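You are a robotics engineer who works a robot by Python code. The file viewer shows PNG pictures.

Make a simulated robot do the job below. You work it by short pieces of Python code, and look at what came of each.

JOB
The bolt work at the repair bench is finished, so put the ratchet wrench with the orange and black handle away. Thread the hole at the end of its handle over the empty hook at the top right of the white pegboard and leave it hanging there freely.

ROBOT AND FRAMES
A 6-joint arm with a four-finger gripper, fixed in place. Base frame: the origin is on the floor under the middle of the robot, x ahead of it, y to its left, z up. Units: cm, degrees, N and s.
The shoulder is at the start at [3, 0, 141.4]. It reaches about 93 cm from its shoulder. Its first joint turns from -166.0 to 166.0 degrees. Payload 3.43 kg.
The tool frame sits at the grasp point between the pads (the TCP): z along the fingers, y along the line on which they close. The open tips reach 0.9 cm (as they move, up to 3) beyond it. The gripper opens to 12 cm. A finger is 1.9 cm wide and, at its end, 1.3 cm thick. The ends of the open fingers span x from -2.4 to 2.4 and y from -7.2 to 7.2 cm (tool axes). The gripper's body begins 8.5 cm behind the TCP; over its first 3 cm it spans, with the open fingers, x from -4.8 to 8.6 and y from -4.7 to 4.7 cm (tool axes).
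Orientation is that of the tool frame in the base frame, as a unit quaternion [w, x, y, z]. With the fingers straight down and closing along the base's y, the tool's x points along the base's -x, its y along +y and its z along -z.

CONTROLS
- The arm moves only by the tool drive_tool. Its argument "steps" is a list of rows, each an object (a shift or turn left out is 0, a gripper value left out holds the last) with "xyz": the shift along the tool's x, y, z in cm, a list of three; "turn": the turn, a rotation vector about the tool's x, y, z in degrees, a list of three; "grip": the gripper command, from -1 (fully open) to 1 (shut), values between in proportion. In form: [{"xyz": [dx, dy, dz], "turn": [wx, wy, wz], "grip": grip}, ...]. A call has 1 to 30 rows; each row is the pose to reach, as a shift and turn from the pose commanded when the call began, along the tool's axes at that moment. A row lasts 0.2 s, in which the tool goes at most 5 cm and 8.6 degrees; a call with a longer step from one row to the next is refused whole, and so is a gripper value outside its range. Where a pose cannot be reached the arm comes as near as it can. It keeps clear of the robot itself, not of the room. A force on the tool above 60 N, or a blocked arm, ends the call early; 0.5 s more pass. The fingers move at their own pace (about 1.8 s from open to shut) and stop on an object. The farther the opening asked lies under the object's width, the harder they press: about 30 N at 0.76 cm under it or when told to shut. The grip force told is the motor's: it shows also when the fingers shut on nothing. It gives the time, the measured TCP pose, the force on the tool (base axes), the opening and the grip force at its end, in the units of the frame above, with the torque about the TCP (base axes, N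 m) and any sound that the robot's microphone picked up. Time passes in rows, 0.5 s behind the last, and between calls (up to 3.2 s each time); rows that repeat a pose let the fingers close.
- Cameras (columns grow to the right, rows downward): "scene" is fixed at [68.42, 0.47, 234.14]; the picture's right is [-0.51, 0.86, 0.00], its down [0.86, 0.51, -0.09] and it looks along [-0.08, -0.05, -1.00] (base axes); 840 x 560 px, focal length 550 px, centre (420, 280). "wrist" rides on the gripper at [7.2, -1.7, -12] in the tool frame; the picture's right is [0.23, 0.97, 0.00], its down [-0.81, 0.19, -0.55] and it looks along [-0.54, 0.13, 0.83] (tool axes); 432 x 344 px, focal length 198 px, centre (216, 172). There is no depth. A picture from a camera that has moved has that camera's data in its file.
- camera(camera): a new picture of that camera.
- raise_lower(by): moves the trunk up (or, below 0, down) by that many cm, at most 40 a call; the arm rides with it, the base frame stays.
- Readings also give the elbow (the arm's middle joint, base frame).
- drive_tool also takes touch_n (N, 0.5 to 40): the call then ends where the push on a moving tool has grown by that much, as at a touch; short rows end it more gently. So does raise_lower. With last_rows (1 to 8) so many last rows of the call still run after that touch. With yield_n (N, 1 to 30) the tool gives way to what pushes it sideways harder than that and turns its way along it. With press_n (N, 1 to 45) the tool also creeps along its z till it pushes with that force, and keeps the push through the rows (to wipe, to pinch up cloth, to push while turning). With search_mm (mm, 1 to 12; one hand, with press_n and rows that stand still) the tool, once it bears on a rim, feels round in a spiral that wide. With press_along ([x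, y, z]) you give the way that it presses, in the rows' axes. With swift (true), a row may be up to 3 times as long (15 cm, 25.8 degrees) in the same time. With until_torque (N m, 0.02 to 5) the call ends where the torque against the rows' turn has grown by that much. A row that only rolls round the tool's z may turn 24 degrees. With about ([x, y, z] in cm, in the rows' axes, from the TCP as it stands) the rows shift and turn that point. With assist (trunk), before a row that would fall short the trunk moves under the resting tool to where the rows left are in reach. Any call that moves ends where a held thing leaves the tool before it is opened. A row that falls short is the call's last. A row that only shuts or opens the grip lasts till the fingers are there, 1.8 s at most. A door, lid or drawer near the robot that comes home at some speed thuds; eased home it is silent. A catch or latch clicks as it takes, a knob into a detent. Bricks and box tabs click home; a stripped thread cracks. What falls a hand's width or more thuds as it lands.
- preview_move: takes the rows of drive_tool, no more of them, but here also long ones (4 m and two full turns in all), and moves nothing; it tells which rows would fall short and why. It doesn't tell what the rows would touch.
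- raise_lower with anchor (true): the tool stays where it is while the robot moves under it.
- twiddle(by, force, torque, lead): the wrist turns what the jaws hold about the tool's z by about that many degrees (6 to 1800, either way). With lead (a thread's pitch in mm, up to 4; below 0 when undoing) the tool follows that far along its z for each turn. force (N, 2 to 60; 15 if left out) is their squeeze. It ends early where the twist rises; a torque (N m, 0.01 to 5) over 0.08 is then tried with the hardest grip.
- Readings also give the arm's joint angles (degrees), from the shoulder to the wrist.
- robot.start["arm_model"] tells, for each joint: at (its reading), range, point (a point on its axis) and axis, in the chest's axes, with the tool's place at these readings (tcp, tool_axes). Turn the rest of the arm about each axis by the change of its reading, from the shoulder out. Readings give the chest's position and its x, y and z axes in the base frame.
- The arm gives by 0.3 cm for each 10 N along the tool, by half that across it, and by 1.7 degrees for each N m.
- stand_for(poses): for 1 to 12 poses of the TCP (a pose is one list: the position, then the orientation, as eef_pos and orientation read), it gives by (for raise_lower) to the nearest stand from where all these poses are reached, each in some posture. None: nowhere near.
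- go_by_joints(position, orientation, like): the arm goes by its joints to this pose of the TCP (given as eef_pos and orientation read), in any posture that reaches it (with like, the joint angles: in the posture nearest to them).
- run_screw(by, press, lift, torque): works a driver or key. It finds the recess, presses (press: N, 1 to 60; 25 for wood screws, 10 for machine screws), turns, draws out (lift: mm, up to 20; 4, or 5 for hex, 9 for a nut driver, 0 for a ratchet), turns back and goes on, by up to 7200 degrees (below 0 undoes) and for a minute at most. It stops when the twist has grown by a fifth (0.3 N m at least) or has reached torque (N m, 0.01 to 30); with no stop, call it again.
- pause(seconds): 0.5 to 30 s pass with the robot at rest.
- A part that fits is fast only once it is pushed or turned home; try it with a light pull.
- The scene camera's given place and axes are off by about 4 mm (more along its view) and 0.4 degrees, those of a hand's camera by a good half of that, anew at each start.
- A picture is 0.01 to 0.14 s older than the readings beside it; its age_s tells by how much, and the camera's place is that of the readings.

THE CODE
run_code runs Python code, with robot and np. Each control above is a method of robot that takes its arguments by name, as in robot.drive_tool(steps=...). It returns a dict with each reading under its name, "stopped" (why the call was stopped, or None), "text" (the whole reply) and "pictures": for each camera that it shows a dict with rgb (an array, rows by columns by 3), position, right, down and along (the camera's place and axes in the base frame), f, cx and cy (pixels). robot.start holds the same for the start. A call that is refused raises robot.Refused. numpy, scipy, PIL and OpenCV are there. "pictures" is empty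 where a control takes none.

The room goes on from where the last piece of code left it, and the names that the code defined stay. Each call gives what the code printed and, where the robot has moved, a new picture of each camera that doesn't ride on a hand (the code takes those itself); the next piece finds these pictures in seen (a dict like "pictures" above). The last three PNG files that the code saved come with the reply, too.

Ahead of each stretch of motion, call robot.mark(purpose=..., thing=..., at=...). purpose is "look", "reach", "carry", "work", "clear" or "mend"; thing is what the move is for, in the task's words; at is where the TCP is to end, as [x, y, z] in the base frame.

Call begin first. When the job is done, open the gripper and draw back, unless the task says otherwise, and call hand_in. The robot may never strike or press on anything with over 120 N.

Request:
begin()

```text
The code runs in /workdir/runs/start0.
time_s: 0.0
eef_pos: [36.79, -14.1, 167.65]
orientation: [0.0, 0.0, 1.0, 0.001]
wrist_force: [-0.1, 0.6, 0.3]
moment: [-0.01, -0.02, 0.01]
width: 11.97
grip_force: 0.1
joint angles: [22.7, 7.3, 0.0, 59.2, 0.0, 113.4, -22.7]
elbow: [10.62, -2.99, 175.82]
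trunk travel left (down, up): [-32.6, 11.4]
chest position: [-0.08, 0.07, 141.42]
chest axes: [[1.0, -0.0002, 0.0], [0.0002, 1.0, 0.0], [0.0, 0.0, 1.0]]
at 0 s; pictures: scene
```

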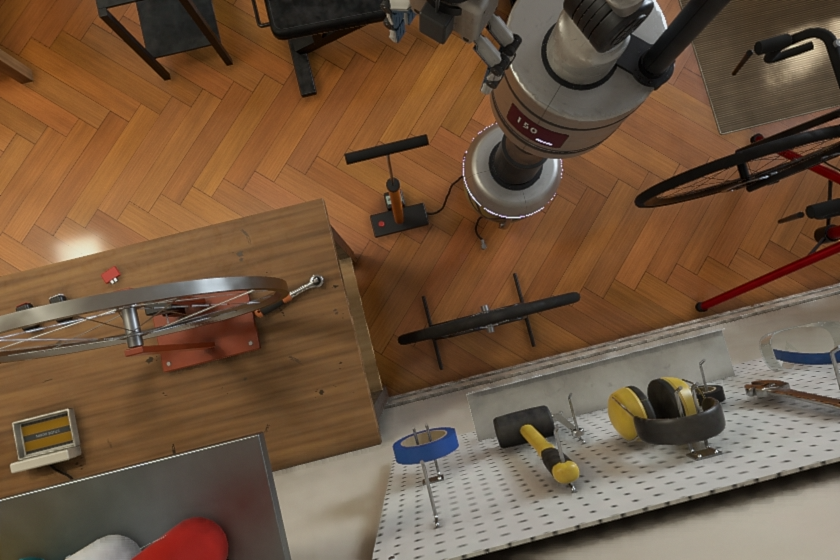

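```python
from PIL import Image
import json
print({k:v for k,v in robot.start.items() if k not in('pictures','text')})
sc=robot.start['pictures']['scene']
print({k:v for k,v in sc.items() if k!='rgb'})
w=robot.camera(camera='wrist')
print(w['text'])
wp=w['pictures']['wrist']
print({k:v for k,v in wp.items() if k!='rgb'})
Image.fromarray(wp['rgb']).resize((1296,1032),Image.LANCZOS).save('w.png')
im=Image.fromarray(sc['rgb'])
im.crop((220,230,380,350)).resize((1280,960),Image.LANCZOS).save('a.png')
im.crop((360,320,840,560)).resize((1680,840),Image.LANCZOS).save('b.png')
```

```text
{'stopped': None, 'time_s': 0.0, 'eef_pos': [36.79, -14.1, 167.65], 'orientation': [0.0, 0.0, 1.0, 0.001], 'wrist_force': [-0.1, 0.6, 0.3], 'moment': [-0.01, -0.02, 0.01], 'width': 11.97, 'grip_force': 0.1, 'joint angles': [22.7, 7.3, 0.0, 59.2, 0.0, 113.4, -22.7], 'elbow': [10.62, -2.99, 175.82], 'trunk travel left (down, up)': [-32.6, 11.4], 'chest position': [-0.08, 0.07, 141.42], 'chest axes': [[1.0, -0.0002, 0.0], [0.0002, 1.0, 0.0], [0.0, 0.0, 1.0]], 'arm_model': {'at': [22.7, 7.31, 0.0, 59.24, 0.0, 113.45, -22.69], 'range': [[-164.0, 164.0], [-84.0, 118.0], [0.0, 0.0], [2.0, 147.0], [-164.0, 164.0], [-115.0, 115.0], [-172.0, 172.0]], 'point': [[3.0, 0.0, -16.38], [3.0, 0.0, 0.0], [4.25, -0.52, 10.52], [10.54, -3.15, 34.6], [18.02, -6.28, 42.15], [36.81, -14.14, 50.98], [36.81, -14.14, 43.98]], 'axis': [[0.0, 0.0, -1.0], [0.386, 0.9225, 0.0], [0.0, 0.0, 0.0], [0.386, 0.9225, 0.0], [0.8464, -0.3541, 0.3979], [0.386, 0.9225, -0.0001], [0.0, 0.0, -1.0]], 'slides': [False, False, False, False, False, False, False], 'tcp': [36.8, -14.14, 26.18], 'tool_axes': [[-1.0, 0.0002, 0.0], [0.0002, 1.0, 0.0], [0.0, 0.0, -1.0]]}}
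{'position': array([ 68.42,   0.47, 234.14]), 'right': array([-0.5113,  0.8594,  0.    ]), 'down': array([ 0.8555,  0.509 , -0.0949]), 'along': array([-0.0815, -0.0485, -0.9955]), 'f': 550.4, 'cx': 420.0, 'cy': 280.0, 'age_s': 0.098}
taken
{'position': array([ 29.71, -15.95, 179.49]), 'right': array([-2.287e-01,  9.735e-01, -1.000e-04]), 'down': array([0.8111, 0.1906, 0.553 ]), 'along': array([ 0.5384,  0.1264, -0.8332]), 'f': 197.6, 'cx': 216.0, 'cy': 172.0, 'age_s': 0.101}
at 0 s; pictures: w.png, a.png, b.png
```

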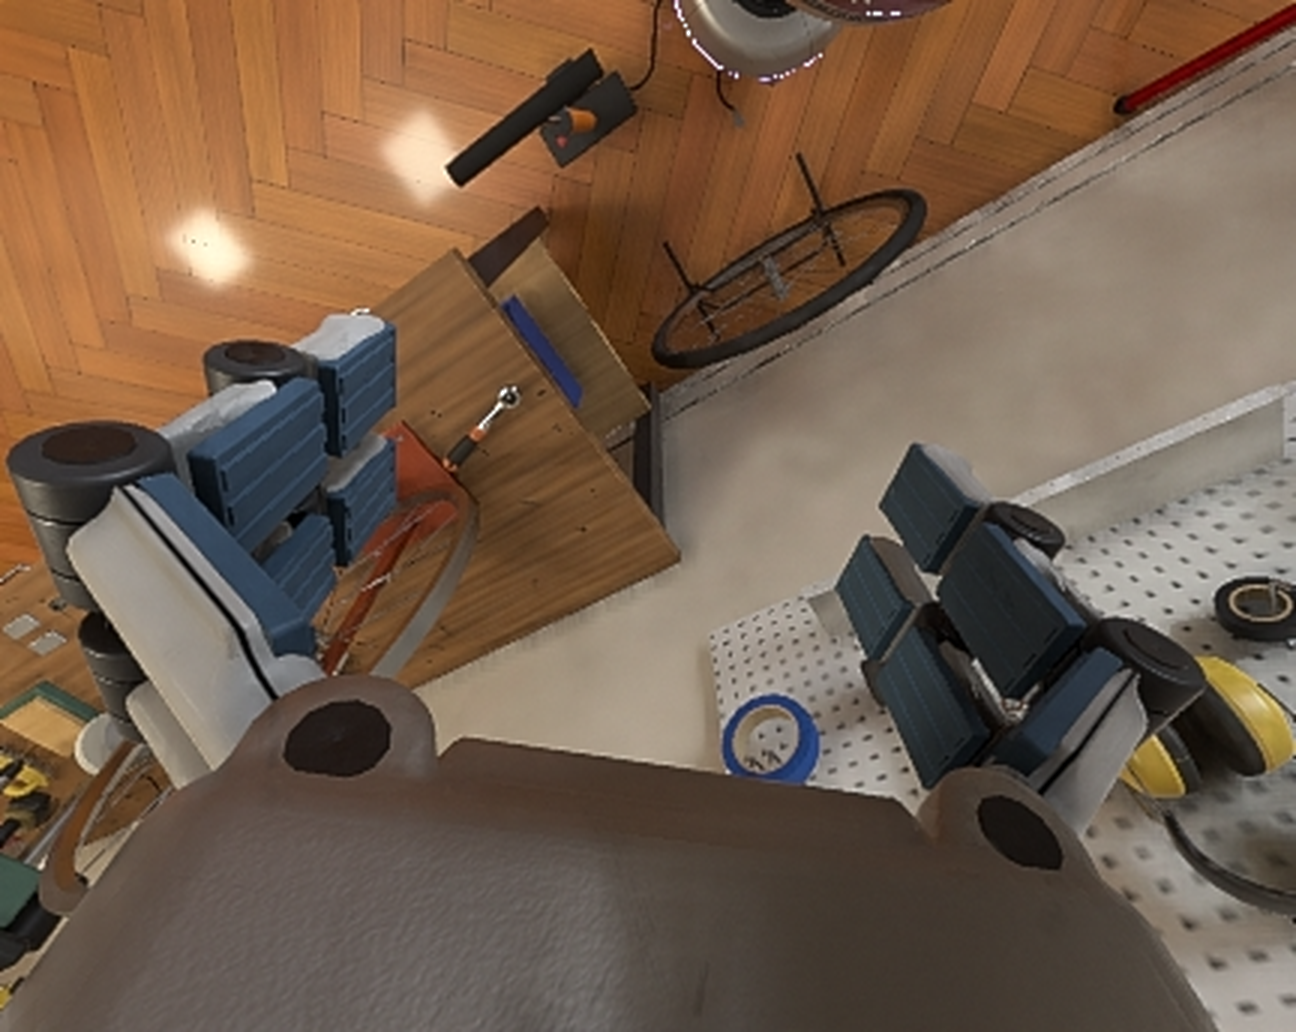

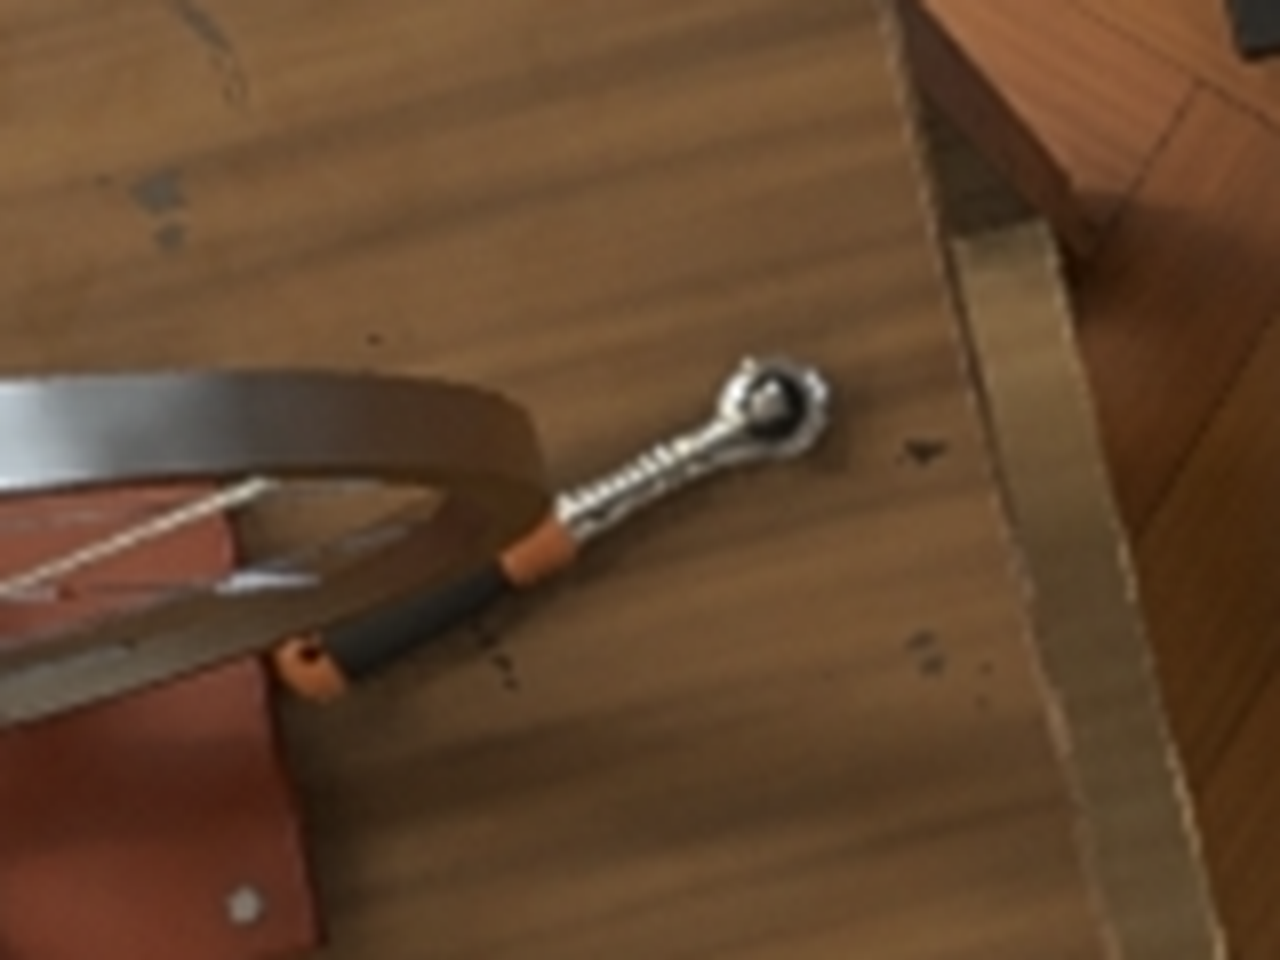

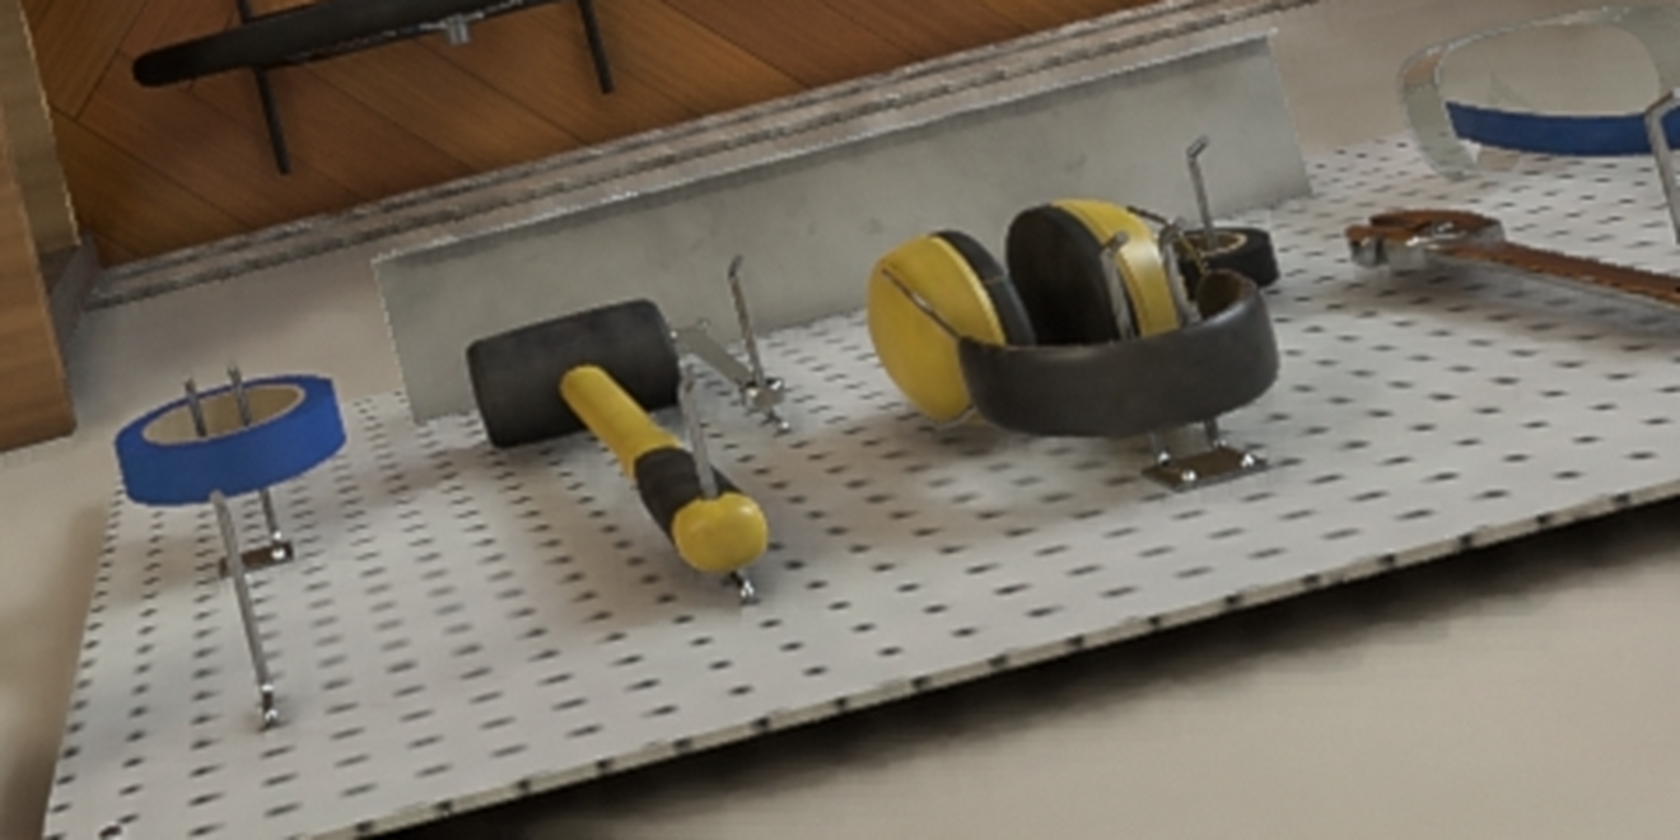

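```python
import cv2
from scipy.spatial.transform import Rotation as Rot
from scipy.optimize import least_squares
np.set_printoptions(precision=2,suppress=True)
def ray(p,u,v):
    d=np.array(p['along'])+np.array(p['right'])*(u-p['cx'])/p['f']+np.array(p['down'])*(v-p['cy'])/p['f']
    return np.array(p['position'],float),d/np.linalg.norm(d)
def proj(p,X):
    d=np.array(X,float)-p['position']; z=d@p['along']
    return np.stack([p['cx']+p['f']*(d@p['right'])/z,p['cy']+p['f']*(d@p['down'])/z],-1)
def tri(*obs):
    A=np.zeros((3,3));b=np.zeros(3);rs=[]
    for p,u,v in obs:
        o,d=ray(p,u,v);M=np.eye(3)-np.outer(d,d);A+=M;b+=M@o;rs.append((o,M))
    X=np.linalg.solve(A,b)
    return X,[float(round(np.linalg.norm(M@(X-o)),2)) for o,M in rs]
def onz(p,u,v,z):
    o,d=ray(p,u,v);return o+d*(z-o[2])/d[2]
def snap(cam,n=6):
    ps=[robot.camera(camera=cam)['pictures'][cam] for i in range(n)]
    p=dict(ps[-1]);p['rgb']=np.mean([q['rgb'].astype(float) for q in ps],0).round().astype(np.uint8);return p
from PIL import ImageDraw
def crop(p,box,s,name,grid=10,pts=None,gamma=1.0):
    a=p['rgb']
    if gamma!=1: a=(255*(a/255.)**gamma).astype(np.uint8)
    im=Image.fromarray(a).crop(box).resize(((box[2]-box[0])*s,(box[3]-box[1])*s),Image.BICUBIC)
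    d=ImageDraw.Draw(im)
    if grid:
        for x in range((box[0]//grid+1)*grid,box[2],grid):
            X=(x-box[0])*s; d.line([X,0,X,8],fill='cyan'); d.text((X+2,8),str(x),fill='cyan')
        for y in range((box[1]//grid+1)*grid,box[3],grid):
            Y=(y-box[1])*s; d.line([0,Y,8,Y],fill='cyan'); d.text((10,Y-4),str(y),fill='cyan')
    if pts is not None:
        for u,v in pts:
            X=(u-box[0])*s;Y=(v-box[1])*s; d.ellipse([X-2,Y-2,X+2,Y+2],outline='lime')
    im.save(name)
S0=snap('scene');W0=snap('wrist')
print('corner1',tri((S0,323,199),(W0,455/3,249/3)))
print('corner2',tri((S0,381,443),(W0,680/3,560/3)))
print('head',tri((S0,220+770/8,230+402/8),(W0,509/3,397/3)))
print('collar',tri((S0,220+540/8,230+552/8),(W0,477/3,433/3)))
print('end',tri((S0,220+308/8,230+660/8),(W0,449/3,465/3)))
print('tape',tri((S0,360+225/3.5,320+412/3.5),(W0,768/3,738/3)))
print('shelf',tri((S0,360+1275/3.5,320+33/3.5),(W0,1285/3,383/3)))
print('board corner',tri((S0,393,436),(W0,709/3,632/3)))
crop(S0,(380,410,480,550),8,'a.png')
crop(W0,(110,90,230,240),8,'b.png')
crop(S0,(0,190,400,480),4,'c.png',grid=20)
```

```text
corner1 (array([ 50.86, -40.06,  87.34]), [0.56, 0.56])
corner2 (array([98.32,  6.53, 86.84]), [0.12, 0.12])
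head (array([ 70.58, -29.64,  89.77]), [0.38, 0.38])
collar (array([ 78.78, -34.13,  88.47]), [0.08, 0.08])
end (array([ 85.63, -38.42,  89.28]), [0.26, 0.26])
tape (array([ 83.46,  10.5 , 137.26]), [0.19, 0.19])
shelf (array([ 36.27,  53.58, 120.81]), [0.31, 0.31])
board corner (array([ 89.95,   7.15, 114.86]), [0.46, 0.46])
at 0 s; pictures: a.png, b.png, c.png
```

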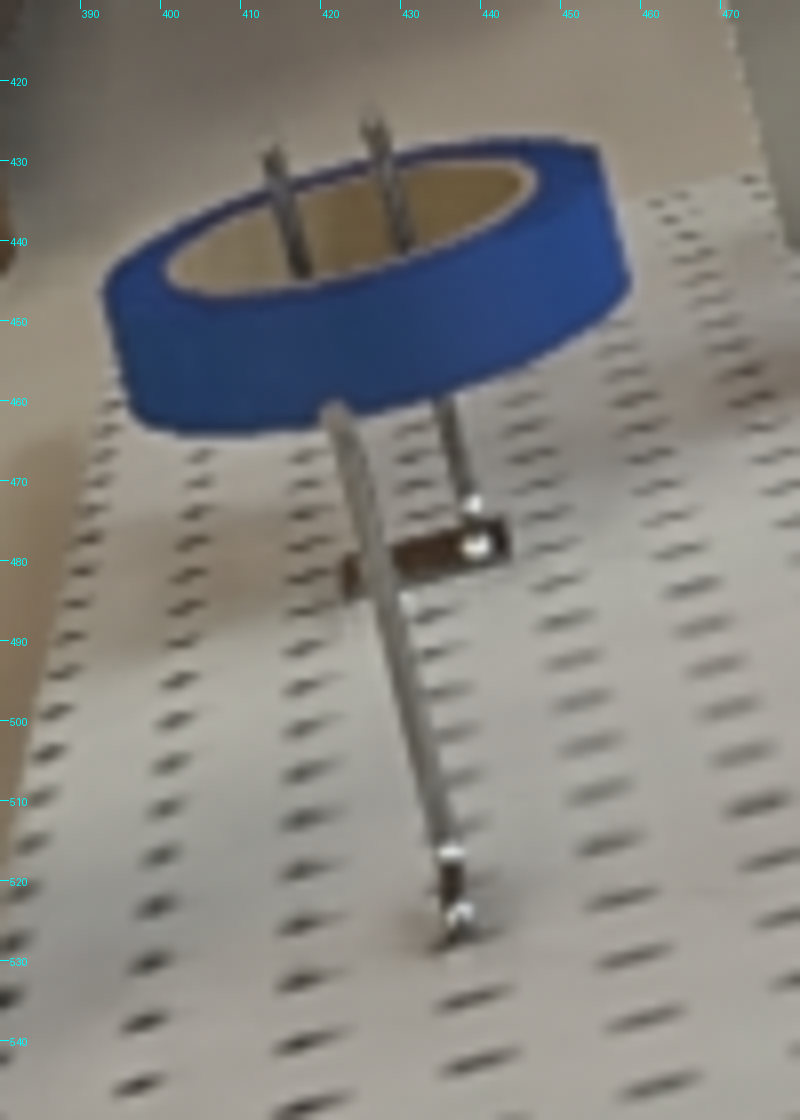

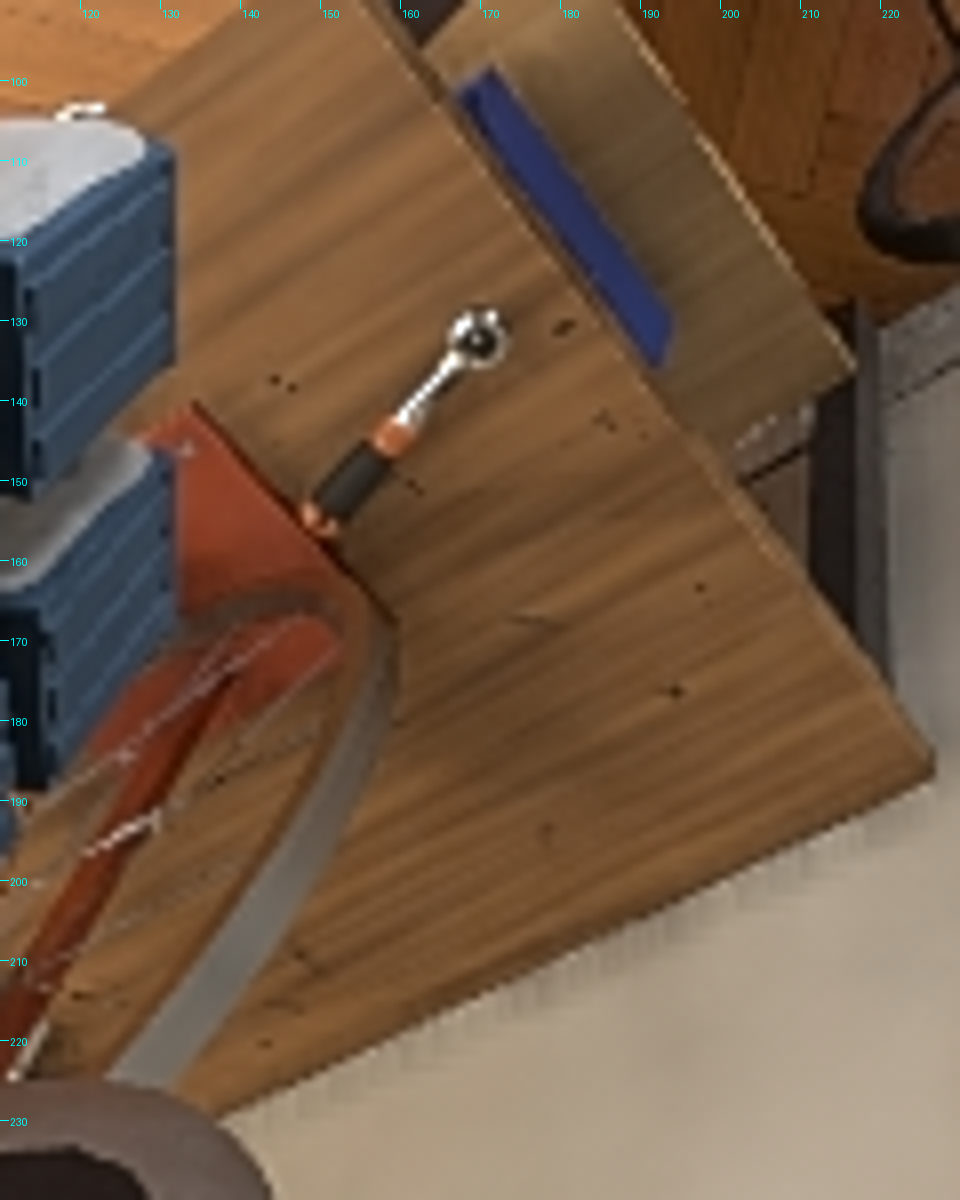

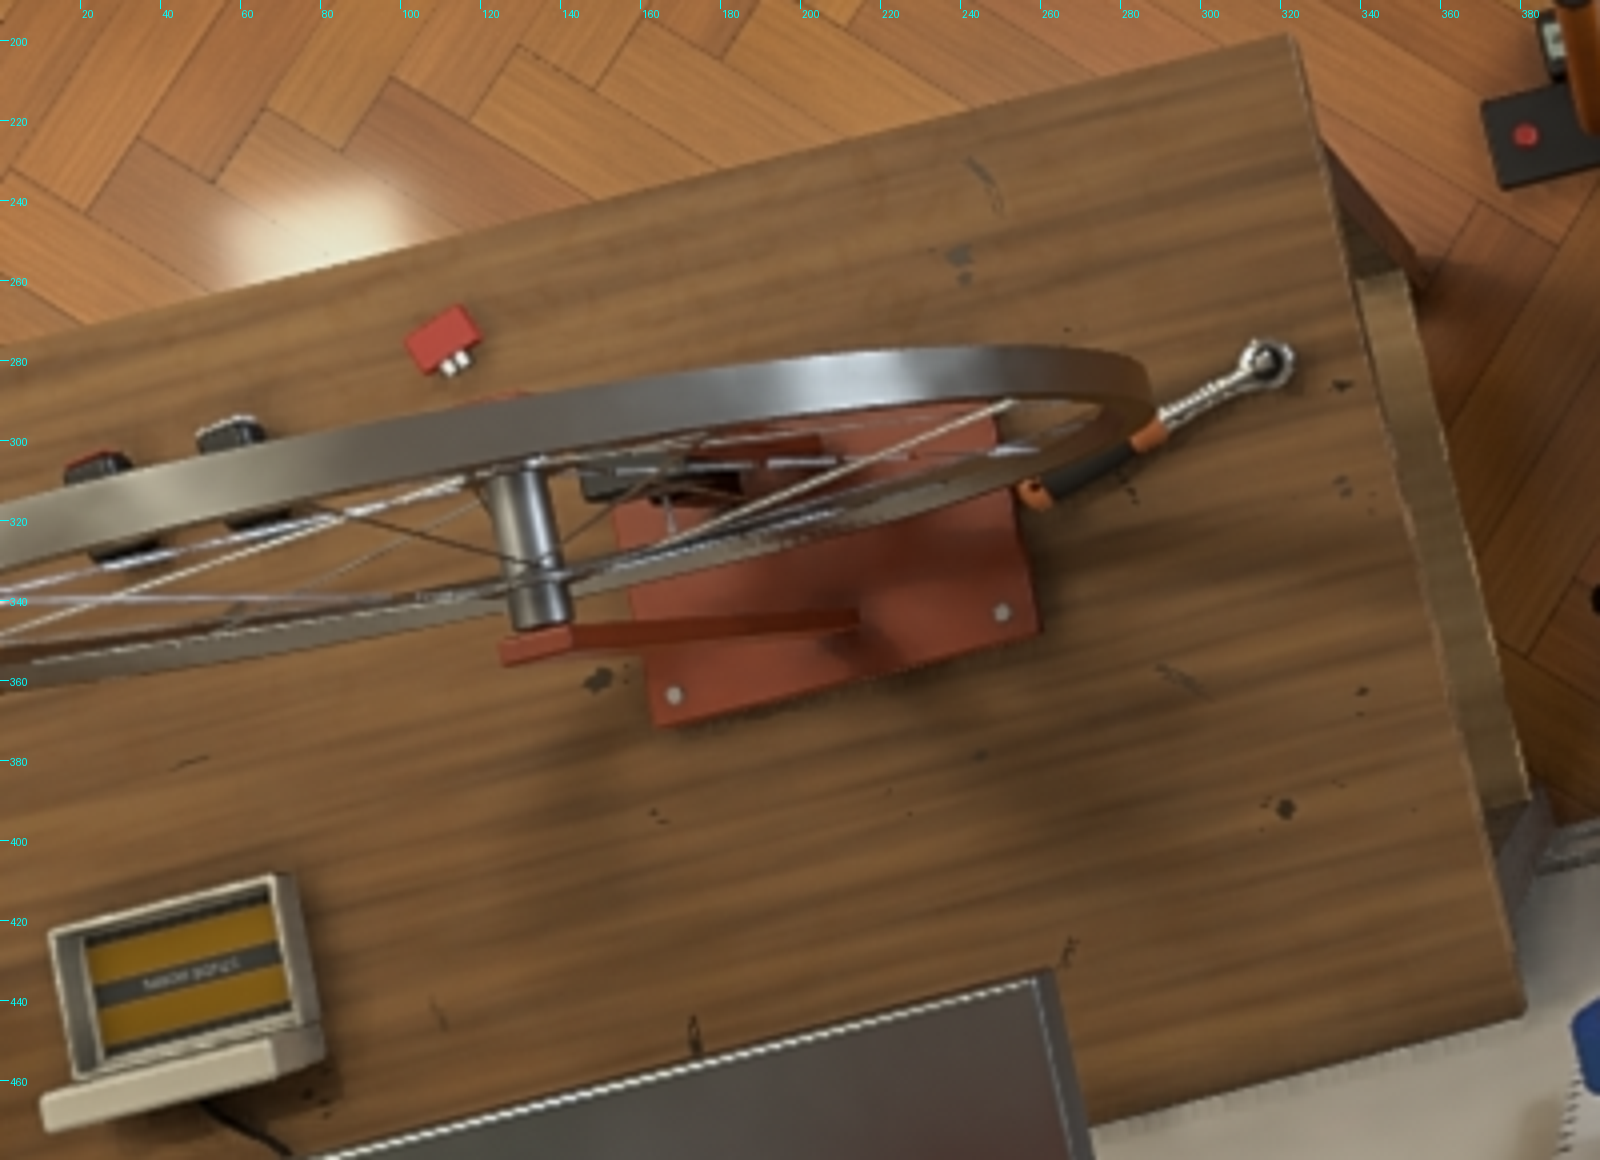

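```python
pairs={'spot1':((335.5,286),(180.5,130.8)),'spot2':((321.3,392),(194.3,176.3)),'spot3':((340.3,362.7),(197.5,163.3)),'basecorner':((260.7,347.8),(159.3,167.8)),'c2':((381.5,443),(226.8,185.5)),'dot':((266.8,272.3),(144.3,137.3))}
for k,(a,b) in pairs.items(): print(k,tri((S0,*a),(W0,*b)))
zb=87
for nm,uv in dict(b1=(163.5,371.5),b2=(260.5,348),post=(215,345),f0=(0,276),f1=(322.5,198.5),bk=(381.5,443),bk2=(273,471)).items(): print(nm,onz(S0,*uv,zb+(1 if nm in('b1','b2','post') else 0)))
print(onz(W0,134,140,88),onz(W0,159.3,167.8,88))
for z in (115,120,125,130): print(z,onz(S0,131,326,z),onz(S0,135,350,z),onz(S0,288,290,z))
crop(W0,(0,140,180,320),6,'a.png')
crop(W0,(220,110,432,320),5,'b.png')
crop(S0,(360,400,620,560),6,'c.png')
```

```text
spot1 (array([ 69.28, -24.78,  88.25]), [0.35, 0.35])
spot2 (array([ 95.  , -13.57,  87.38]), [0.29, 0.29])
spot3 (array([ 85.93, -13.3 ,  87.63]), [0.24, 0.24])
basecorner (array([ 93.32, -33.25,  88.01]), [0.3, 0.3])
c2 (array([98.55,  6.72, 85.37]), [0.13, 0.13])
dot (array([ 75.43, -41.37,  90.91]), [0.61, 0.61])
b1 [111.63 -52.19  88.  ]
b2 [ 93.43 -33.58  88.  ]
post [ 98.9  -44.31  88.  ]
f0 [ 113.15 -104.25   87.  ]
f1 [ 50.79 -40.92  87.  ]
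bk [98.26  6.53 87.  ]
bk2 [118.77 -14.04  87.  ]
[ 79.48 -46.53  88.  ] [ 93.25 -32.95  88.  ]
115 [ 99.11 -53.82 115.  ] [102.95 -50.23 115.  ] [ 75.19 -28.84 115.  ]
120 [ 97.82 -51.54 120.  ] [101.5 -48.1 120. ] [ 74.91 -27.61 120.  ]
125 [ 96.53 -49.26 125.  ] [100.06 -45.97 125.  ] [ 74.62 -26.38 125.  ]
130 [ 95.24 -46.98 130.  ] [ 98.61 -43.85 130.  ] [ 74.34 -25.15 130.  ]
at 0 s; pictures: a.png, b.png, c.png
```

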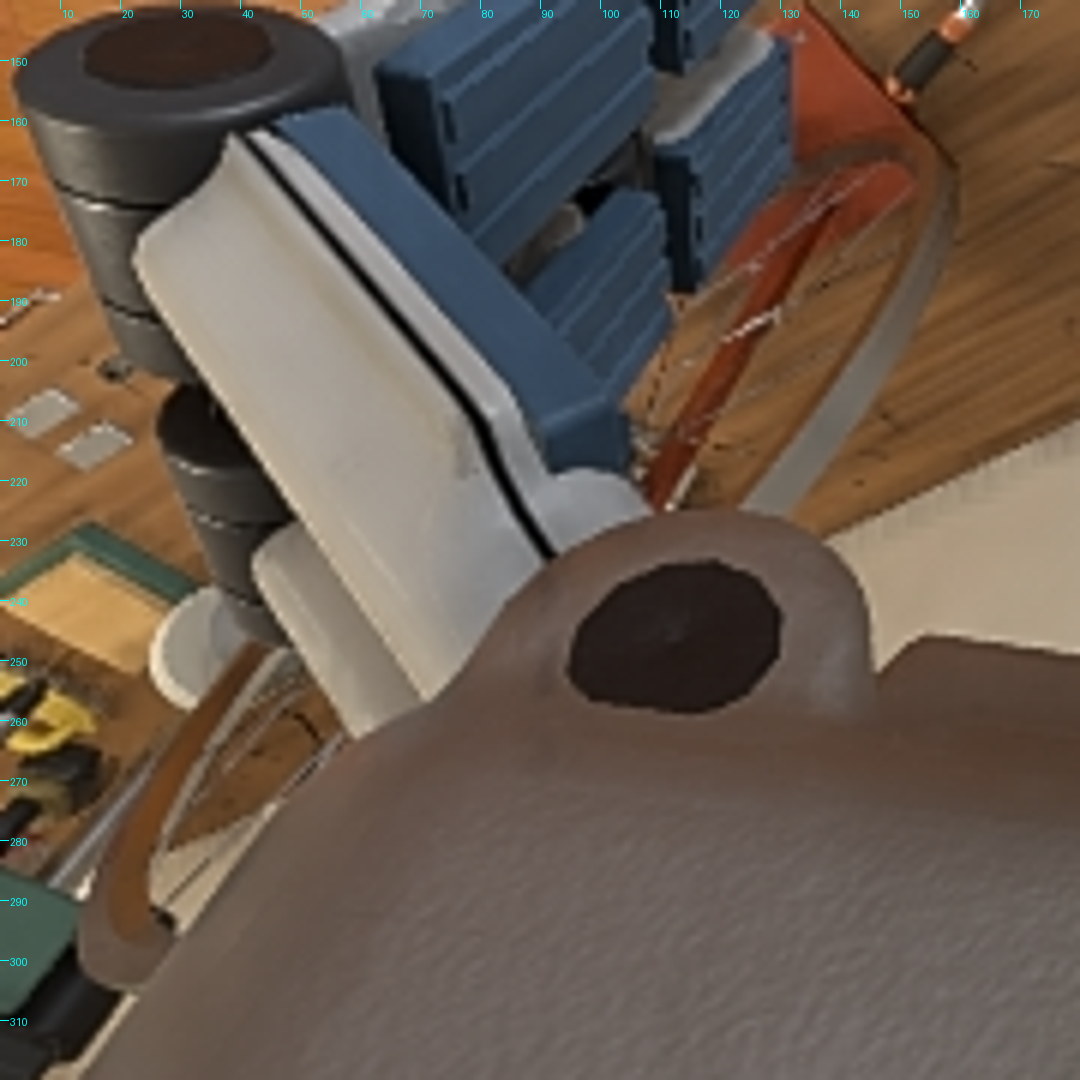

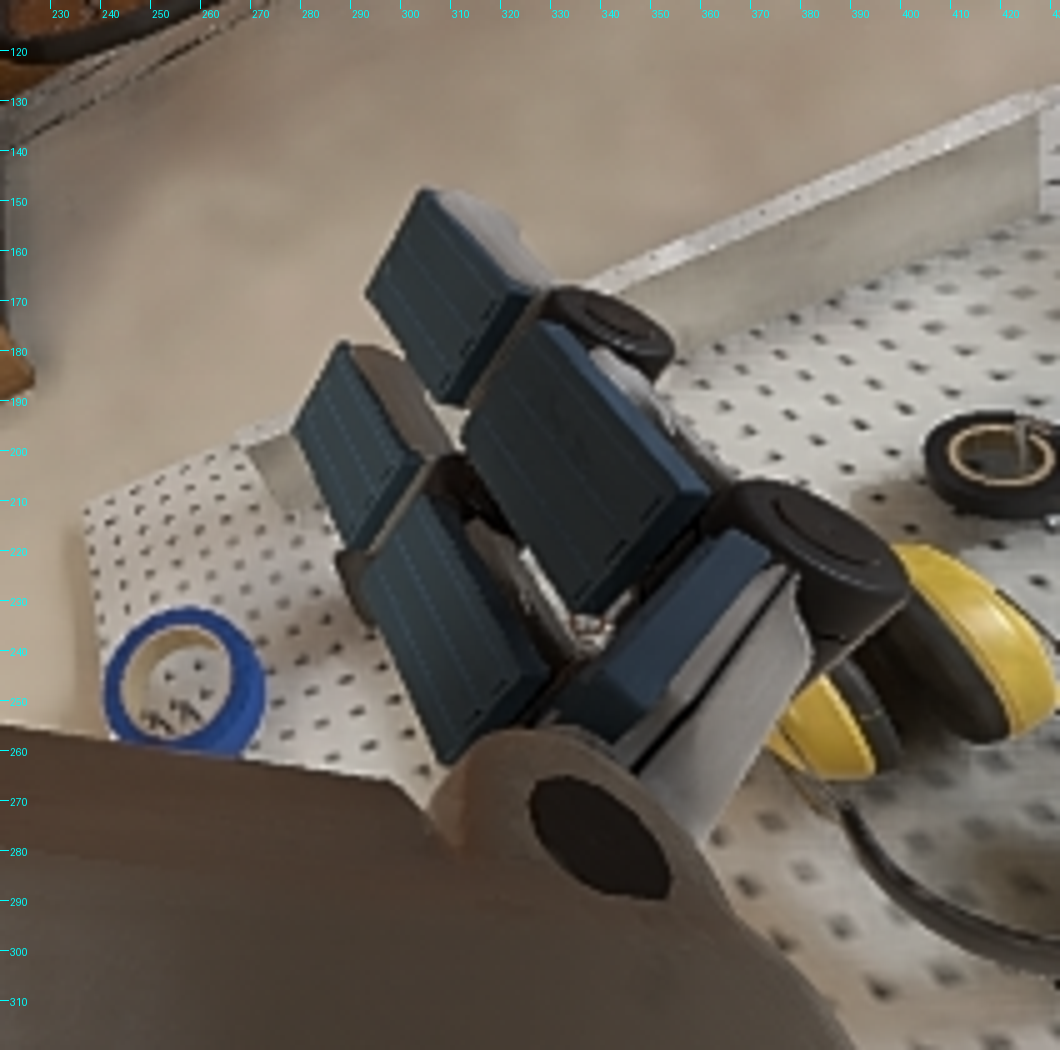

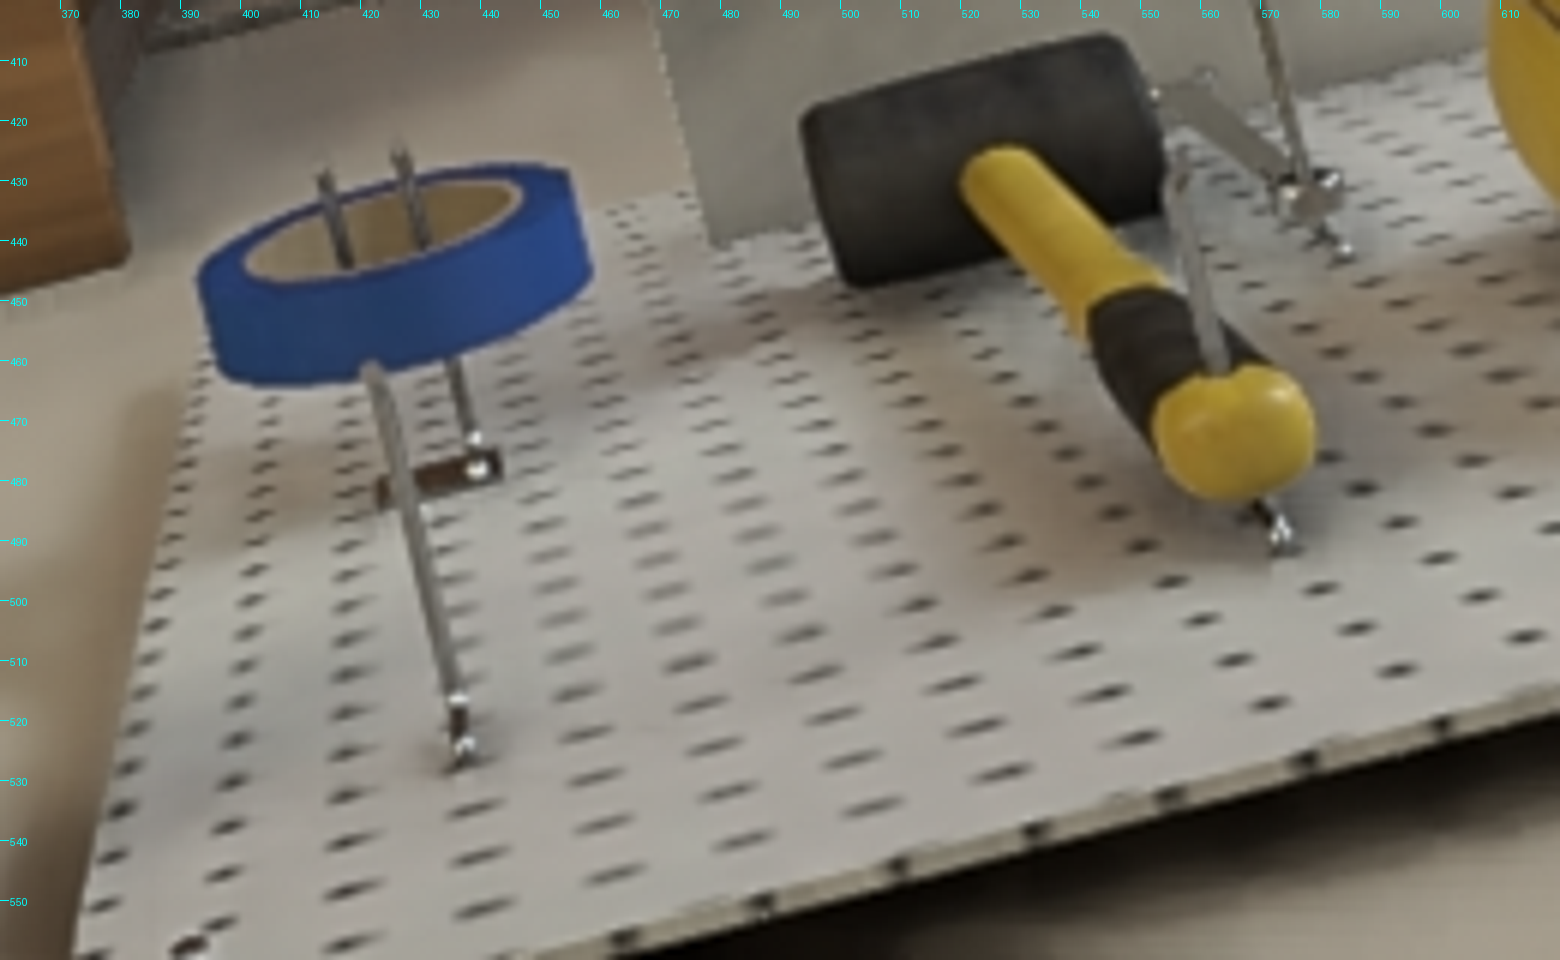

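```python
AM=robot.start['arm_model']
at=np.array(AM['at']);rng=np.array(AM['range']);PT=np.array(AM['point']);AX=np.array(AM['axis'])
J=[0,1,3,4,5,6]
def fk(q6,cz,allp=False):
    R=np.eye(3);t=np.zeros(3);ps=[]
    for j,q in zip(J,q6):
        ps.append(R@PT[j]+t)
        Rj=Rot.from_rotvec(AX[j]/np.linalg.norm(AX[j])*np.radians(q-at[j])).as_matrix()
        t=t+R@(PT[j]-Rj@PT[j]);R=R@Rj
    c=np.array([-0.08,0.07,cz])
    P=R@np.array(AM['tcp'])+t+c;Rt=R@np.array(AM['tool_axes']).T
    return (P,Rt,np.array(ps)+c) if allp else (P,Rt)
def ik(P,R,cz,q0,lim=True):
    def f(q):
        p,r=fk(q,cz);return np.r_[p-P,30*Rot.from_matrix(r@R.T).as_rotvec()]
    if lim: s=least_squares(f,np.clip(q0,rng[J,0]+.01,rng[J,1]-.01),bounds=(rng[J,0],rng[J,1]))
    else: s=least_squares(f,q0)
    return s.x,np.linalg.norm(s.fun)
def ikall(P,R,cz):
    out=[]
    for j4 in(-120,0,120):
        for j5 in(-60,60):
            for j6 in(-130,0,130):
                q,e=ik(P,R,cz,[20,50,50,j4,j5,j6])
                if e<0.05 and not any(np.abs(q-o).max()<2 for o in out): out.append(q)
    return out
up=np.array([0,0,1.])
def unit(v): v=np.array(v,float);return v/np.linalg.norm(v)
def Rg(d,h,a,top=True):
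    # d: head->hole direction, h: hole axis (away from hand)
    a=np.radians(a);z=h*np.cos(a)+d*np.sin(a);x=(d*np.cos(a)-h*np.sin(a))*(1 if top else -1)
    return np.c_[x,np.cross(z,x),z]
H=onz(S0,220+775/8,230+408/8,88.5);E=onz(S0,220+310/8,230+665/8,88.5);d0=unit(E-H);print(H,E,d0,np.degrees(np.arctan2(d0[1],d0[0])))
n=unit([0.713,0.701,0]);tt=np.cross(up,n)
def onplane(p,u,v,nn,c):
    o,d=ray(p,u,v);return o+d*(c-o@nn)/(d@nn)
cb=np.array([89.95,7.15,0])@n;print(cb,np.array([98.3,6.5,0])@n)
print('shelf back R',tri((S0,478,441.5),(W0,277,212)), 'shelf back L',tri((S0,360+1312/3.5,320+193/3.5),(W0,427.5,153)))
for c in(69,70,71,72): print(c,onplane(S0,436.5,517,n,c-0.3))
for top in(True,False):
  for a in(30,40,50):
    for cz in(112,122,132):
        print(top,a,cz,'pick',[q.round() for q in ikall(H+6.5*d0,Rg(d0,-up,a,top),cz)])
    for cz in(125,140):
        print(top,a,cz,'hang',[q.round() for q in ikall(np.array([82,8,152.]),Rg(up,n,a,top),cz)])
```

```text
[ 70.74 -30.04  88.5 ] [ 85.84 -38.75  88.5 ] [ 0.87 -0.5   0.  ] -29.973368963932046
69.15445321945666 74.65298558704215
shelf back R (array([ 81.16,  21.78, 120.84]), [0.13, 0.13]) shelf back L (array([ 43.56,  59.26, 121.74]), [0.29, 0.29])
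69 [ 84.47  12.08 172.9 ]
70 [ 85.29  12.67 169.77]
71 [ 86.11  13.26 166.64]
72 [ 86.93  13.86 163.51]
True 30 112 pick [array([  23.,   84.,   16.,   -4.,   50., -172.])]
True 30 122 pick []
True 30 132 pick []
True 30 125 hang [array([   6.,   56.,   44.,  -49.,  -63., -121.]), array([  6.,  56.,  44., 131.,  63.,  59.])]
True 30 140 hang [array([   6.,   65.,   53.,  -44.,  -76., -135.]), array([  6.,  65.,  53., 136.,  76.,  45.])]
True 40 112 pick [array([  23.,   71.,   49.,  -12.,   21., -163.])]
True 40 122 pick [array([  23.,   83.,   40.,  -15.,   17., -160.])]
True 40 132 pick []
True 40 125 hang [array([   5.,   62.,   38.,  -39.,  -68., -126.]), array([  5.,  62.,  38., 141.,  68.,  54.])]
True 40 140 hang [array([   5.,   72.,   44.,  -36.,  -80., -136.]), array([  5.,  72.,  44., 144.,  80.,  44.])]
True 50 112 pick [array([ 23.,  68.,  61., -78.,   6., -98.]), array([ 23.,  68.,  61., 102.,  -6.,  82.])]
True 50 122 pick [array([  23.,   81.,   53., -119.,    6.,  -56.]), array([ 23.,  81.,  53.,  61.,  -6., 124.])]
True 50 132 pick [array([ 23., 100.,  29., -81.,   6., -94.]), array([ 23., 100.,  29.,  99.,  -6.,  86.])]
True 50 125 hang [array([   3.,   74.,   20.,  -31.,  -67., -127.]), array([   3.,   81.,    5.,  -33.,  -61., -123.]), array([  3.,  74.,  20., 149.,  67.,  53.])]
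True 50 140 hang [array([   3.,   85.,   22.,  -29.,  -79., -134.]), array([   3.,   95.,    3.,  -30.,  -70., -129.]), array([  3.,  85.,  22., 151.,  79.,  45.])]
False 30 112 pick [array([23., 84., 16., -4., 50.,  8.])]
False 30 122 pick []
False 30 132 pick []
False 30 125 hang [array([  6.,  56.,  44., -49., -63.,  59.]), array([   6.,   56.,   44.,  131.,   63., -121.])]
False 30 140 hang [array([  6.,  65.,  53., -44., -76.,  45.]), array([   6.,   65.,   53.,  136.,   76., -135.])]
False 40 112 pick [array([ 23.,  71.,  49., -12.,  21.,  17.])]
False 40 122 pick [array([ 23.,  83.,  40., -15.,  17.,  20.])]
False 40 132 pick []
False 40 125 hang [array([  5.,  62.,  38., -39., -68.,  54.]), array([   5.,   62.,   38.,  141.,   68., -126.])]
False 40 140 hang [array([  5.,  72.,  44., -36., -80.,  44.]), array([   5.,   72.,   44.,  144.,   80., -136.])]
False 50 112 pick [array([ 23.,  68.,  61., -77.,   6.,  82.]), array([ 23.,  68.,  61., 103.,  -6., -98.])]
False 50 122 pick [array([ 23.,  81.,  53.,  61.,  -6., -57.]), array([  23.,   81.,   53., -119.,    6.,  123.])]
False 50 132 pick [array([ 23., 100.,  29.,  99.,  -6., -95.]), array([ 23., 100.,  29., -81.,   6.,  85.])]
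False 50 125 hang [array([  3.,  74.,  20., -31., -67.,  53.]), array([   3.,   74.,   20.,  149.,   67., -127.])]
False 50 140 hang [array([  3.,  85.,  22., -29., -79.,  45.]), array([   3.,   85.,   22.,  151.,   79., -135.]), array([   3.,   95.,    2.,  150.,   70., -129.])]
at 0 s; pictures: none, as the robot has not moved
```

```python
S0=snap('scene',16);W0=snap('wrist',16)
g=S0['rgb'].astype(float).mean(2)
def cen(g,u,v,rx=5,ry=2):
    for _ in range(3):
        x0,y0=int(u),int(v);P=g[y0-ry:y0+ry+1,x0-rx:x0+rx+1];w=np.clip(np.percentile(P,80)-P-6,0,None)
        yy,xx=np.mgrid[y0-ry:y0+ry+1,x0-rx:x0+rx+1];u=(w*xx).sum()/w.sum()+.5;v=(w*yy).sum()/w.sum()+.5
    return u,v
# (col,row): row 0 = hook's top peg hole
raw={(3,1):(475,809),(3,2):(478,857),(3,3):(484,908),(2,0):(345,795),(2,1):(345,842),(2,2):(345,891),(2,-1):(345,753),(2,-2):(346,712),(2,-3):(347,675),(2,-4):(347,640),(2,-5):(347,606),(2,-6):(347,575),
(1,0):(228,826),(1,1):(222,873),(1,-1):(232,782),(1,-2):(237,739),(1,-3):(241,701),(1,-4):(245,666),(1,-5):(248,632),(1,-6):(252,600),(1,-7):(255,570),
(0,0):(112,857),(0,1):(103,905),(4,0):(592,776-40+0),(4,1):(592,776),(4,2):(602,823),(4,3):(612,875),(5,1):(715,745),(5,2):(727,791),(5,3):(742,841),(6,1):(835,714),(6,2):(853,759),(6,3):(872,807),(7,1):(953,683),(7,2):(977,727),(7,3):(1002,773),(8,1):(1077,653),(8,2):(1105,693),(8,3):(1136,739),(9,1):(1202,619),(9,2):(1234,660),(9,3):(1270,704),(10,1):(1320,588),(10,2):(1357,628),(10,3):(1398,670),(11,1):(1438,558),(11,2):(1480,597),(11,3):(1525,637),(11,0):(1399,522),(11,-1):(1362,488),(9,0):(1171,581),(9,-1):(1142,546),(9,-2):(1116,512)}
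ks=list(raw);uv=np.array([cen(g,360+raw[k][0]/6,400+raw[k][1]/6) for k in ks]);K=np.array(ks,float)
def model(x,K):
    t_=np.array([-np.sin(x[3]),np.cos(x[3]),0]);return x[:3]+2.54*(K[:,:1]*t_+K[:,1:]*up)
s=least_squares(lambda x:(proj(S0,model(x,K))-uv).ravel(),[87,14,163,.78],loss='soft_l1');print(s.x,np.degrees(s.x[3]),np.abs(s.fun).mean(),np.abs(s.fun).max())
xb=s.x;n=np.array([np.cos(xb[3]),np.sin(xb[3]),0]);tt=np.cross(up,n);cb=xb[:3]@n;print(cb)
KK=np.array([(i,j) for i in range(0,36) for j in range(-21,4)],float)
crop(S0,(360,340,840,560),4,'a.png',grid=20,pts=proj(S0,model(xb,KK)))
crop(W0,(220,110,432,320),6,'b.png',pts=proj(W0,model(xb,KK)))
crop(W0,(230,200,290,270),16,'c.png')
```

```text
[ 93.57   9.38 162.48   0.78] 44.688078620675476 0.37435300193007653 5.93403449819084
73.12094651127192
at 0 s; pictures: a.png, b.png, c.png
```

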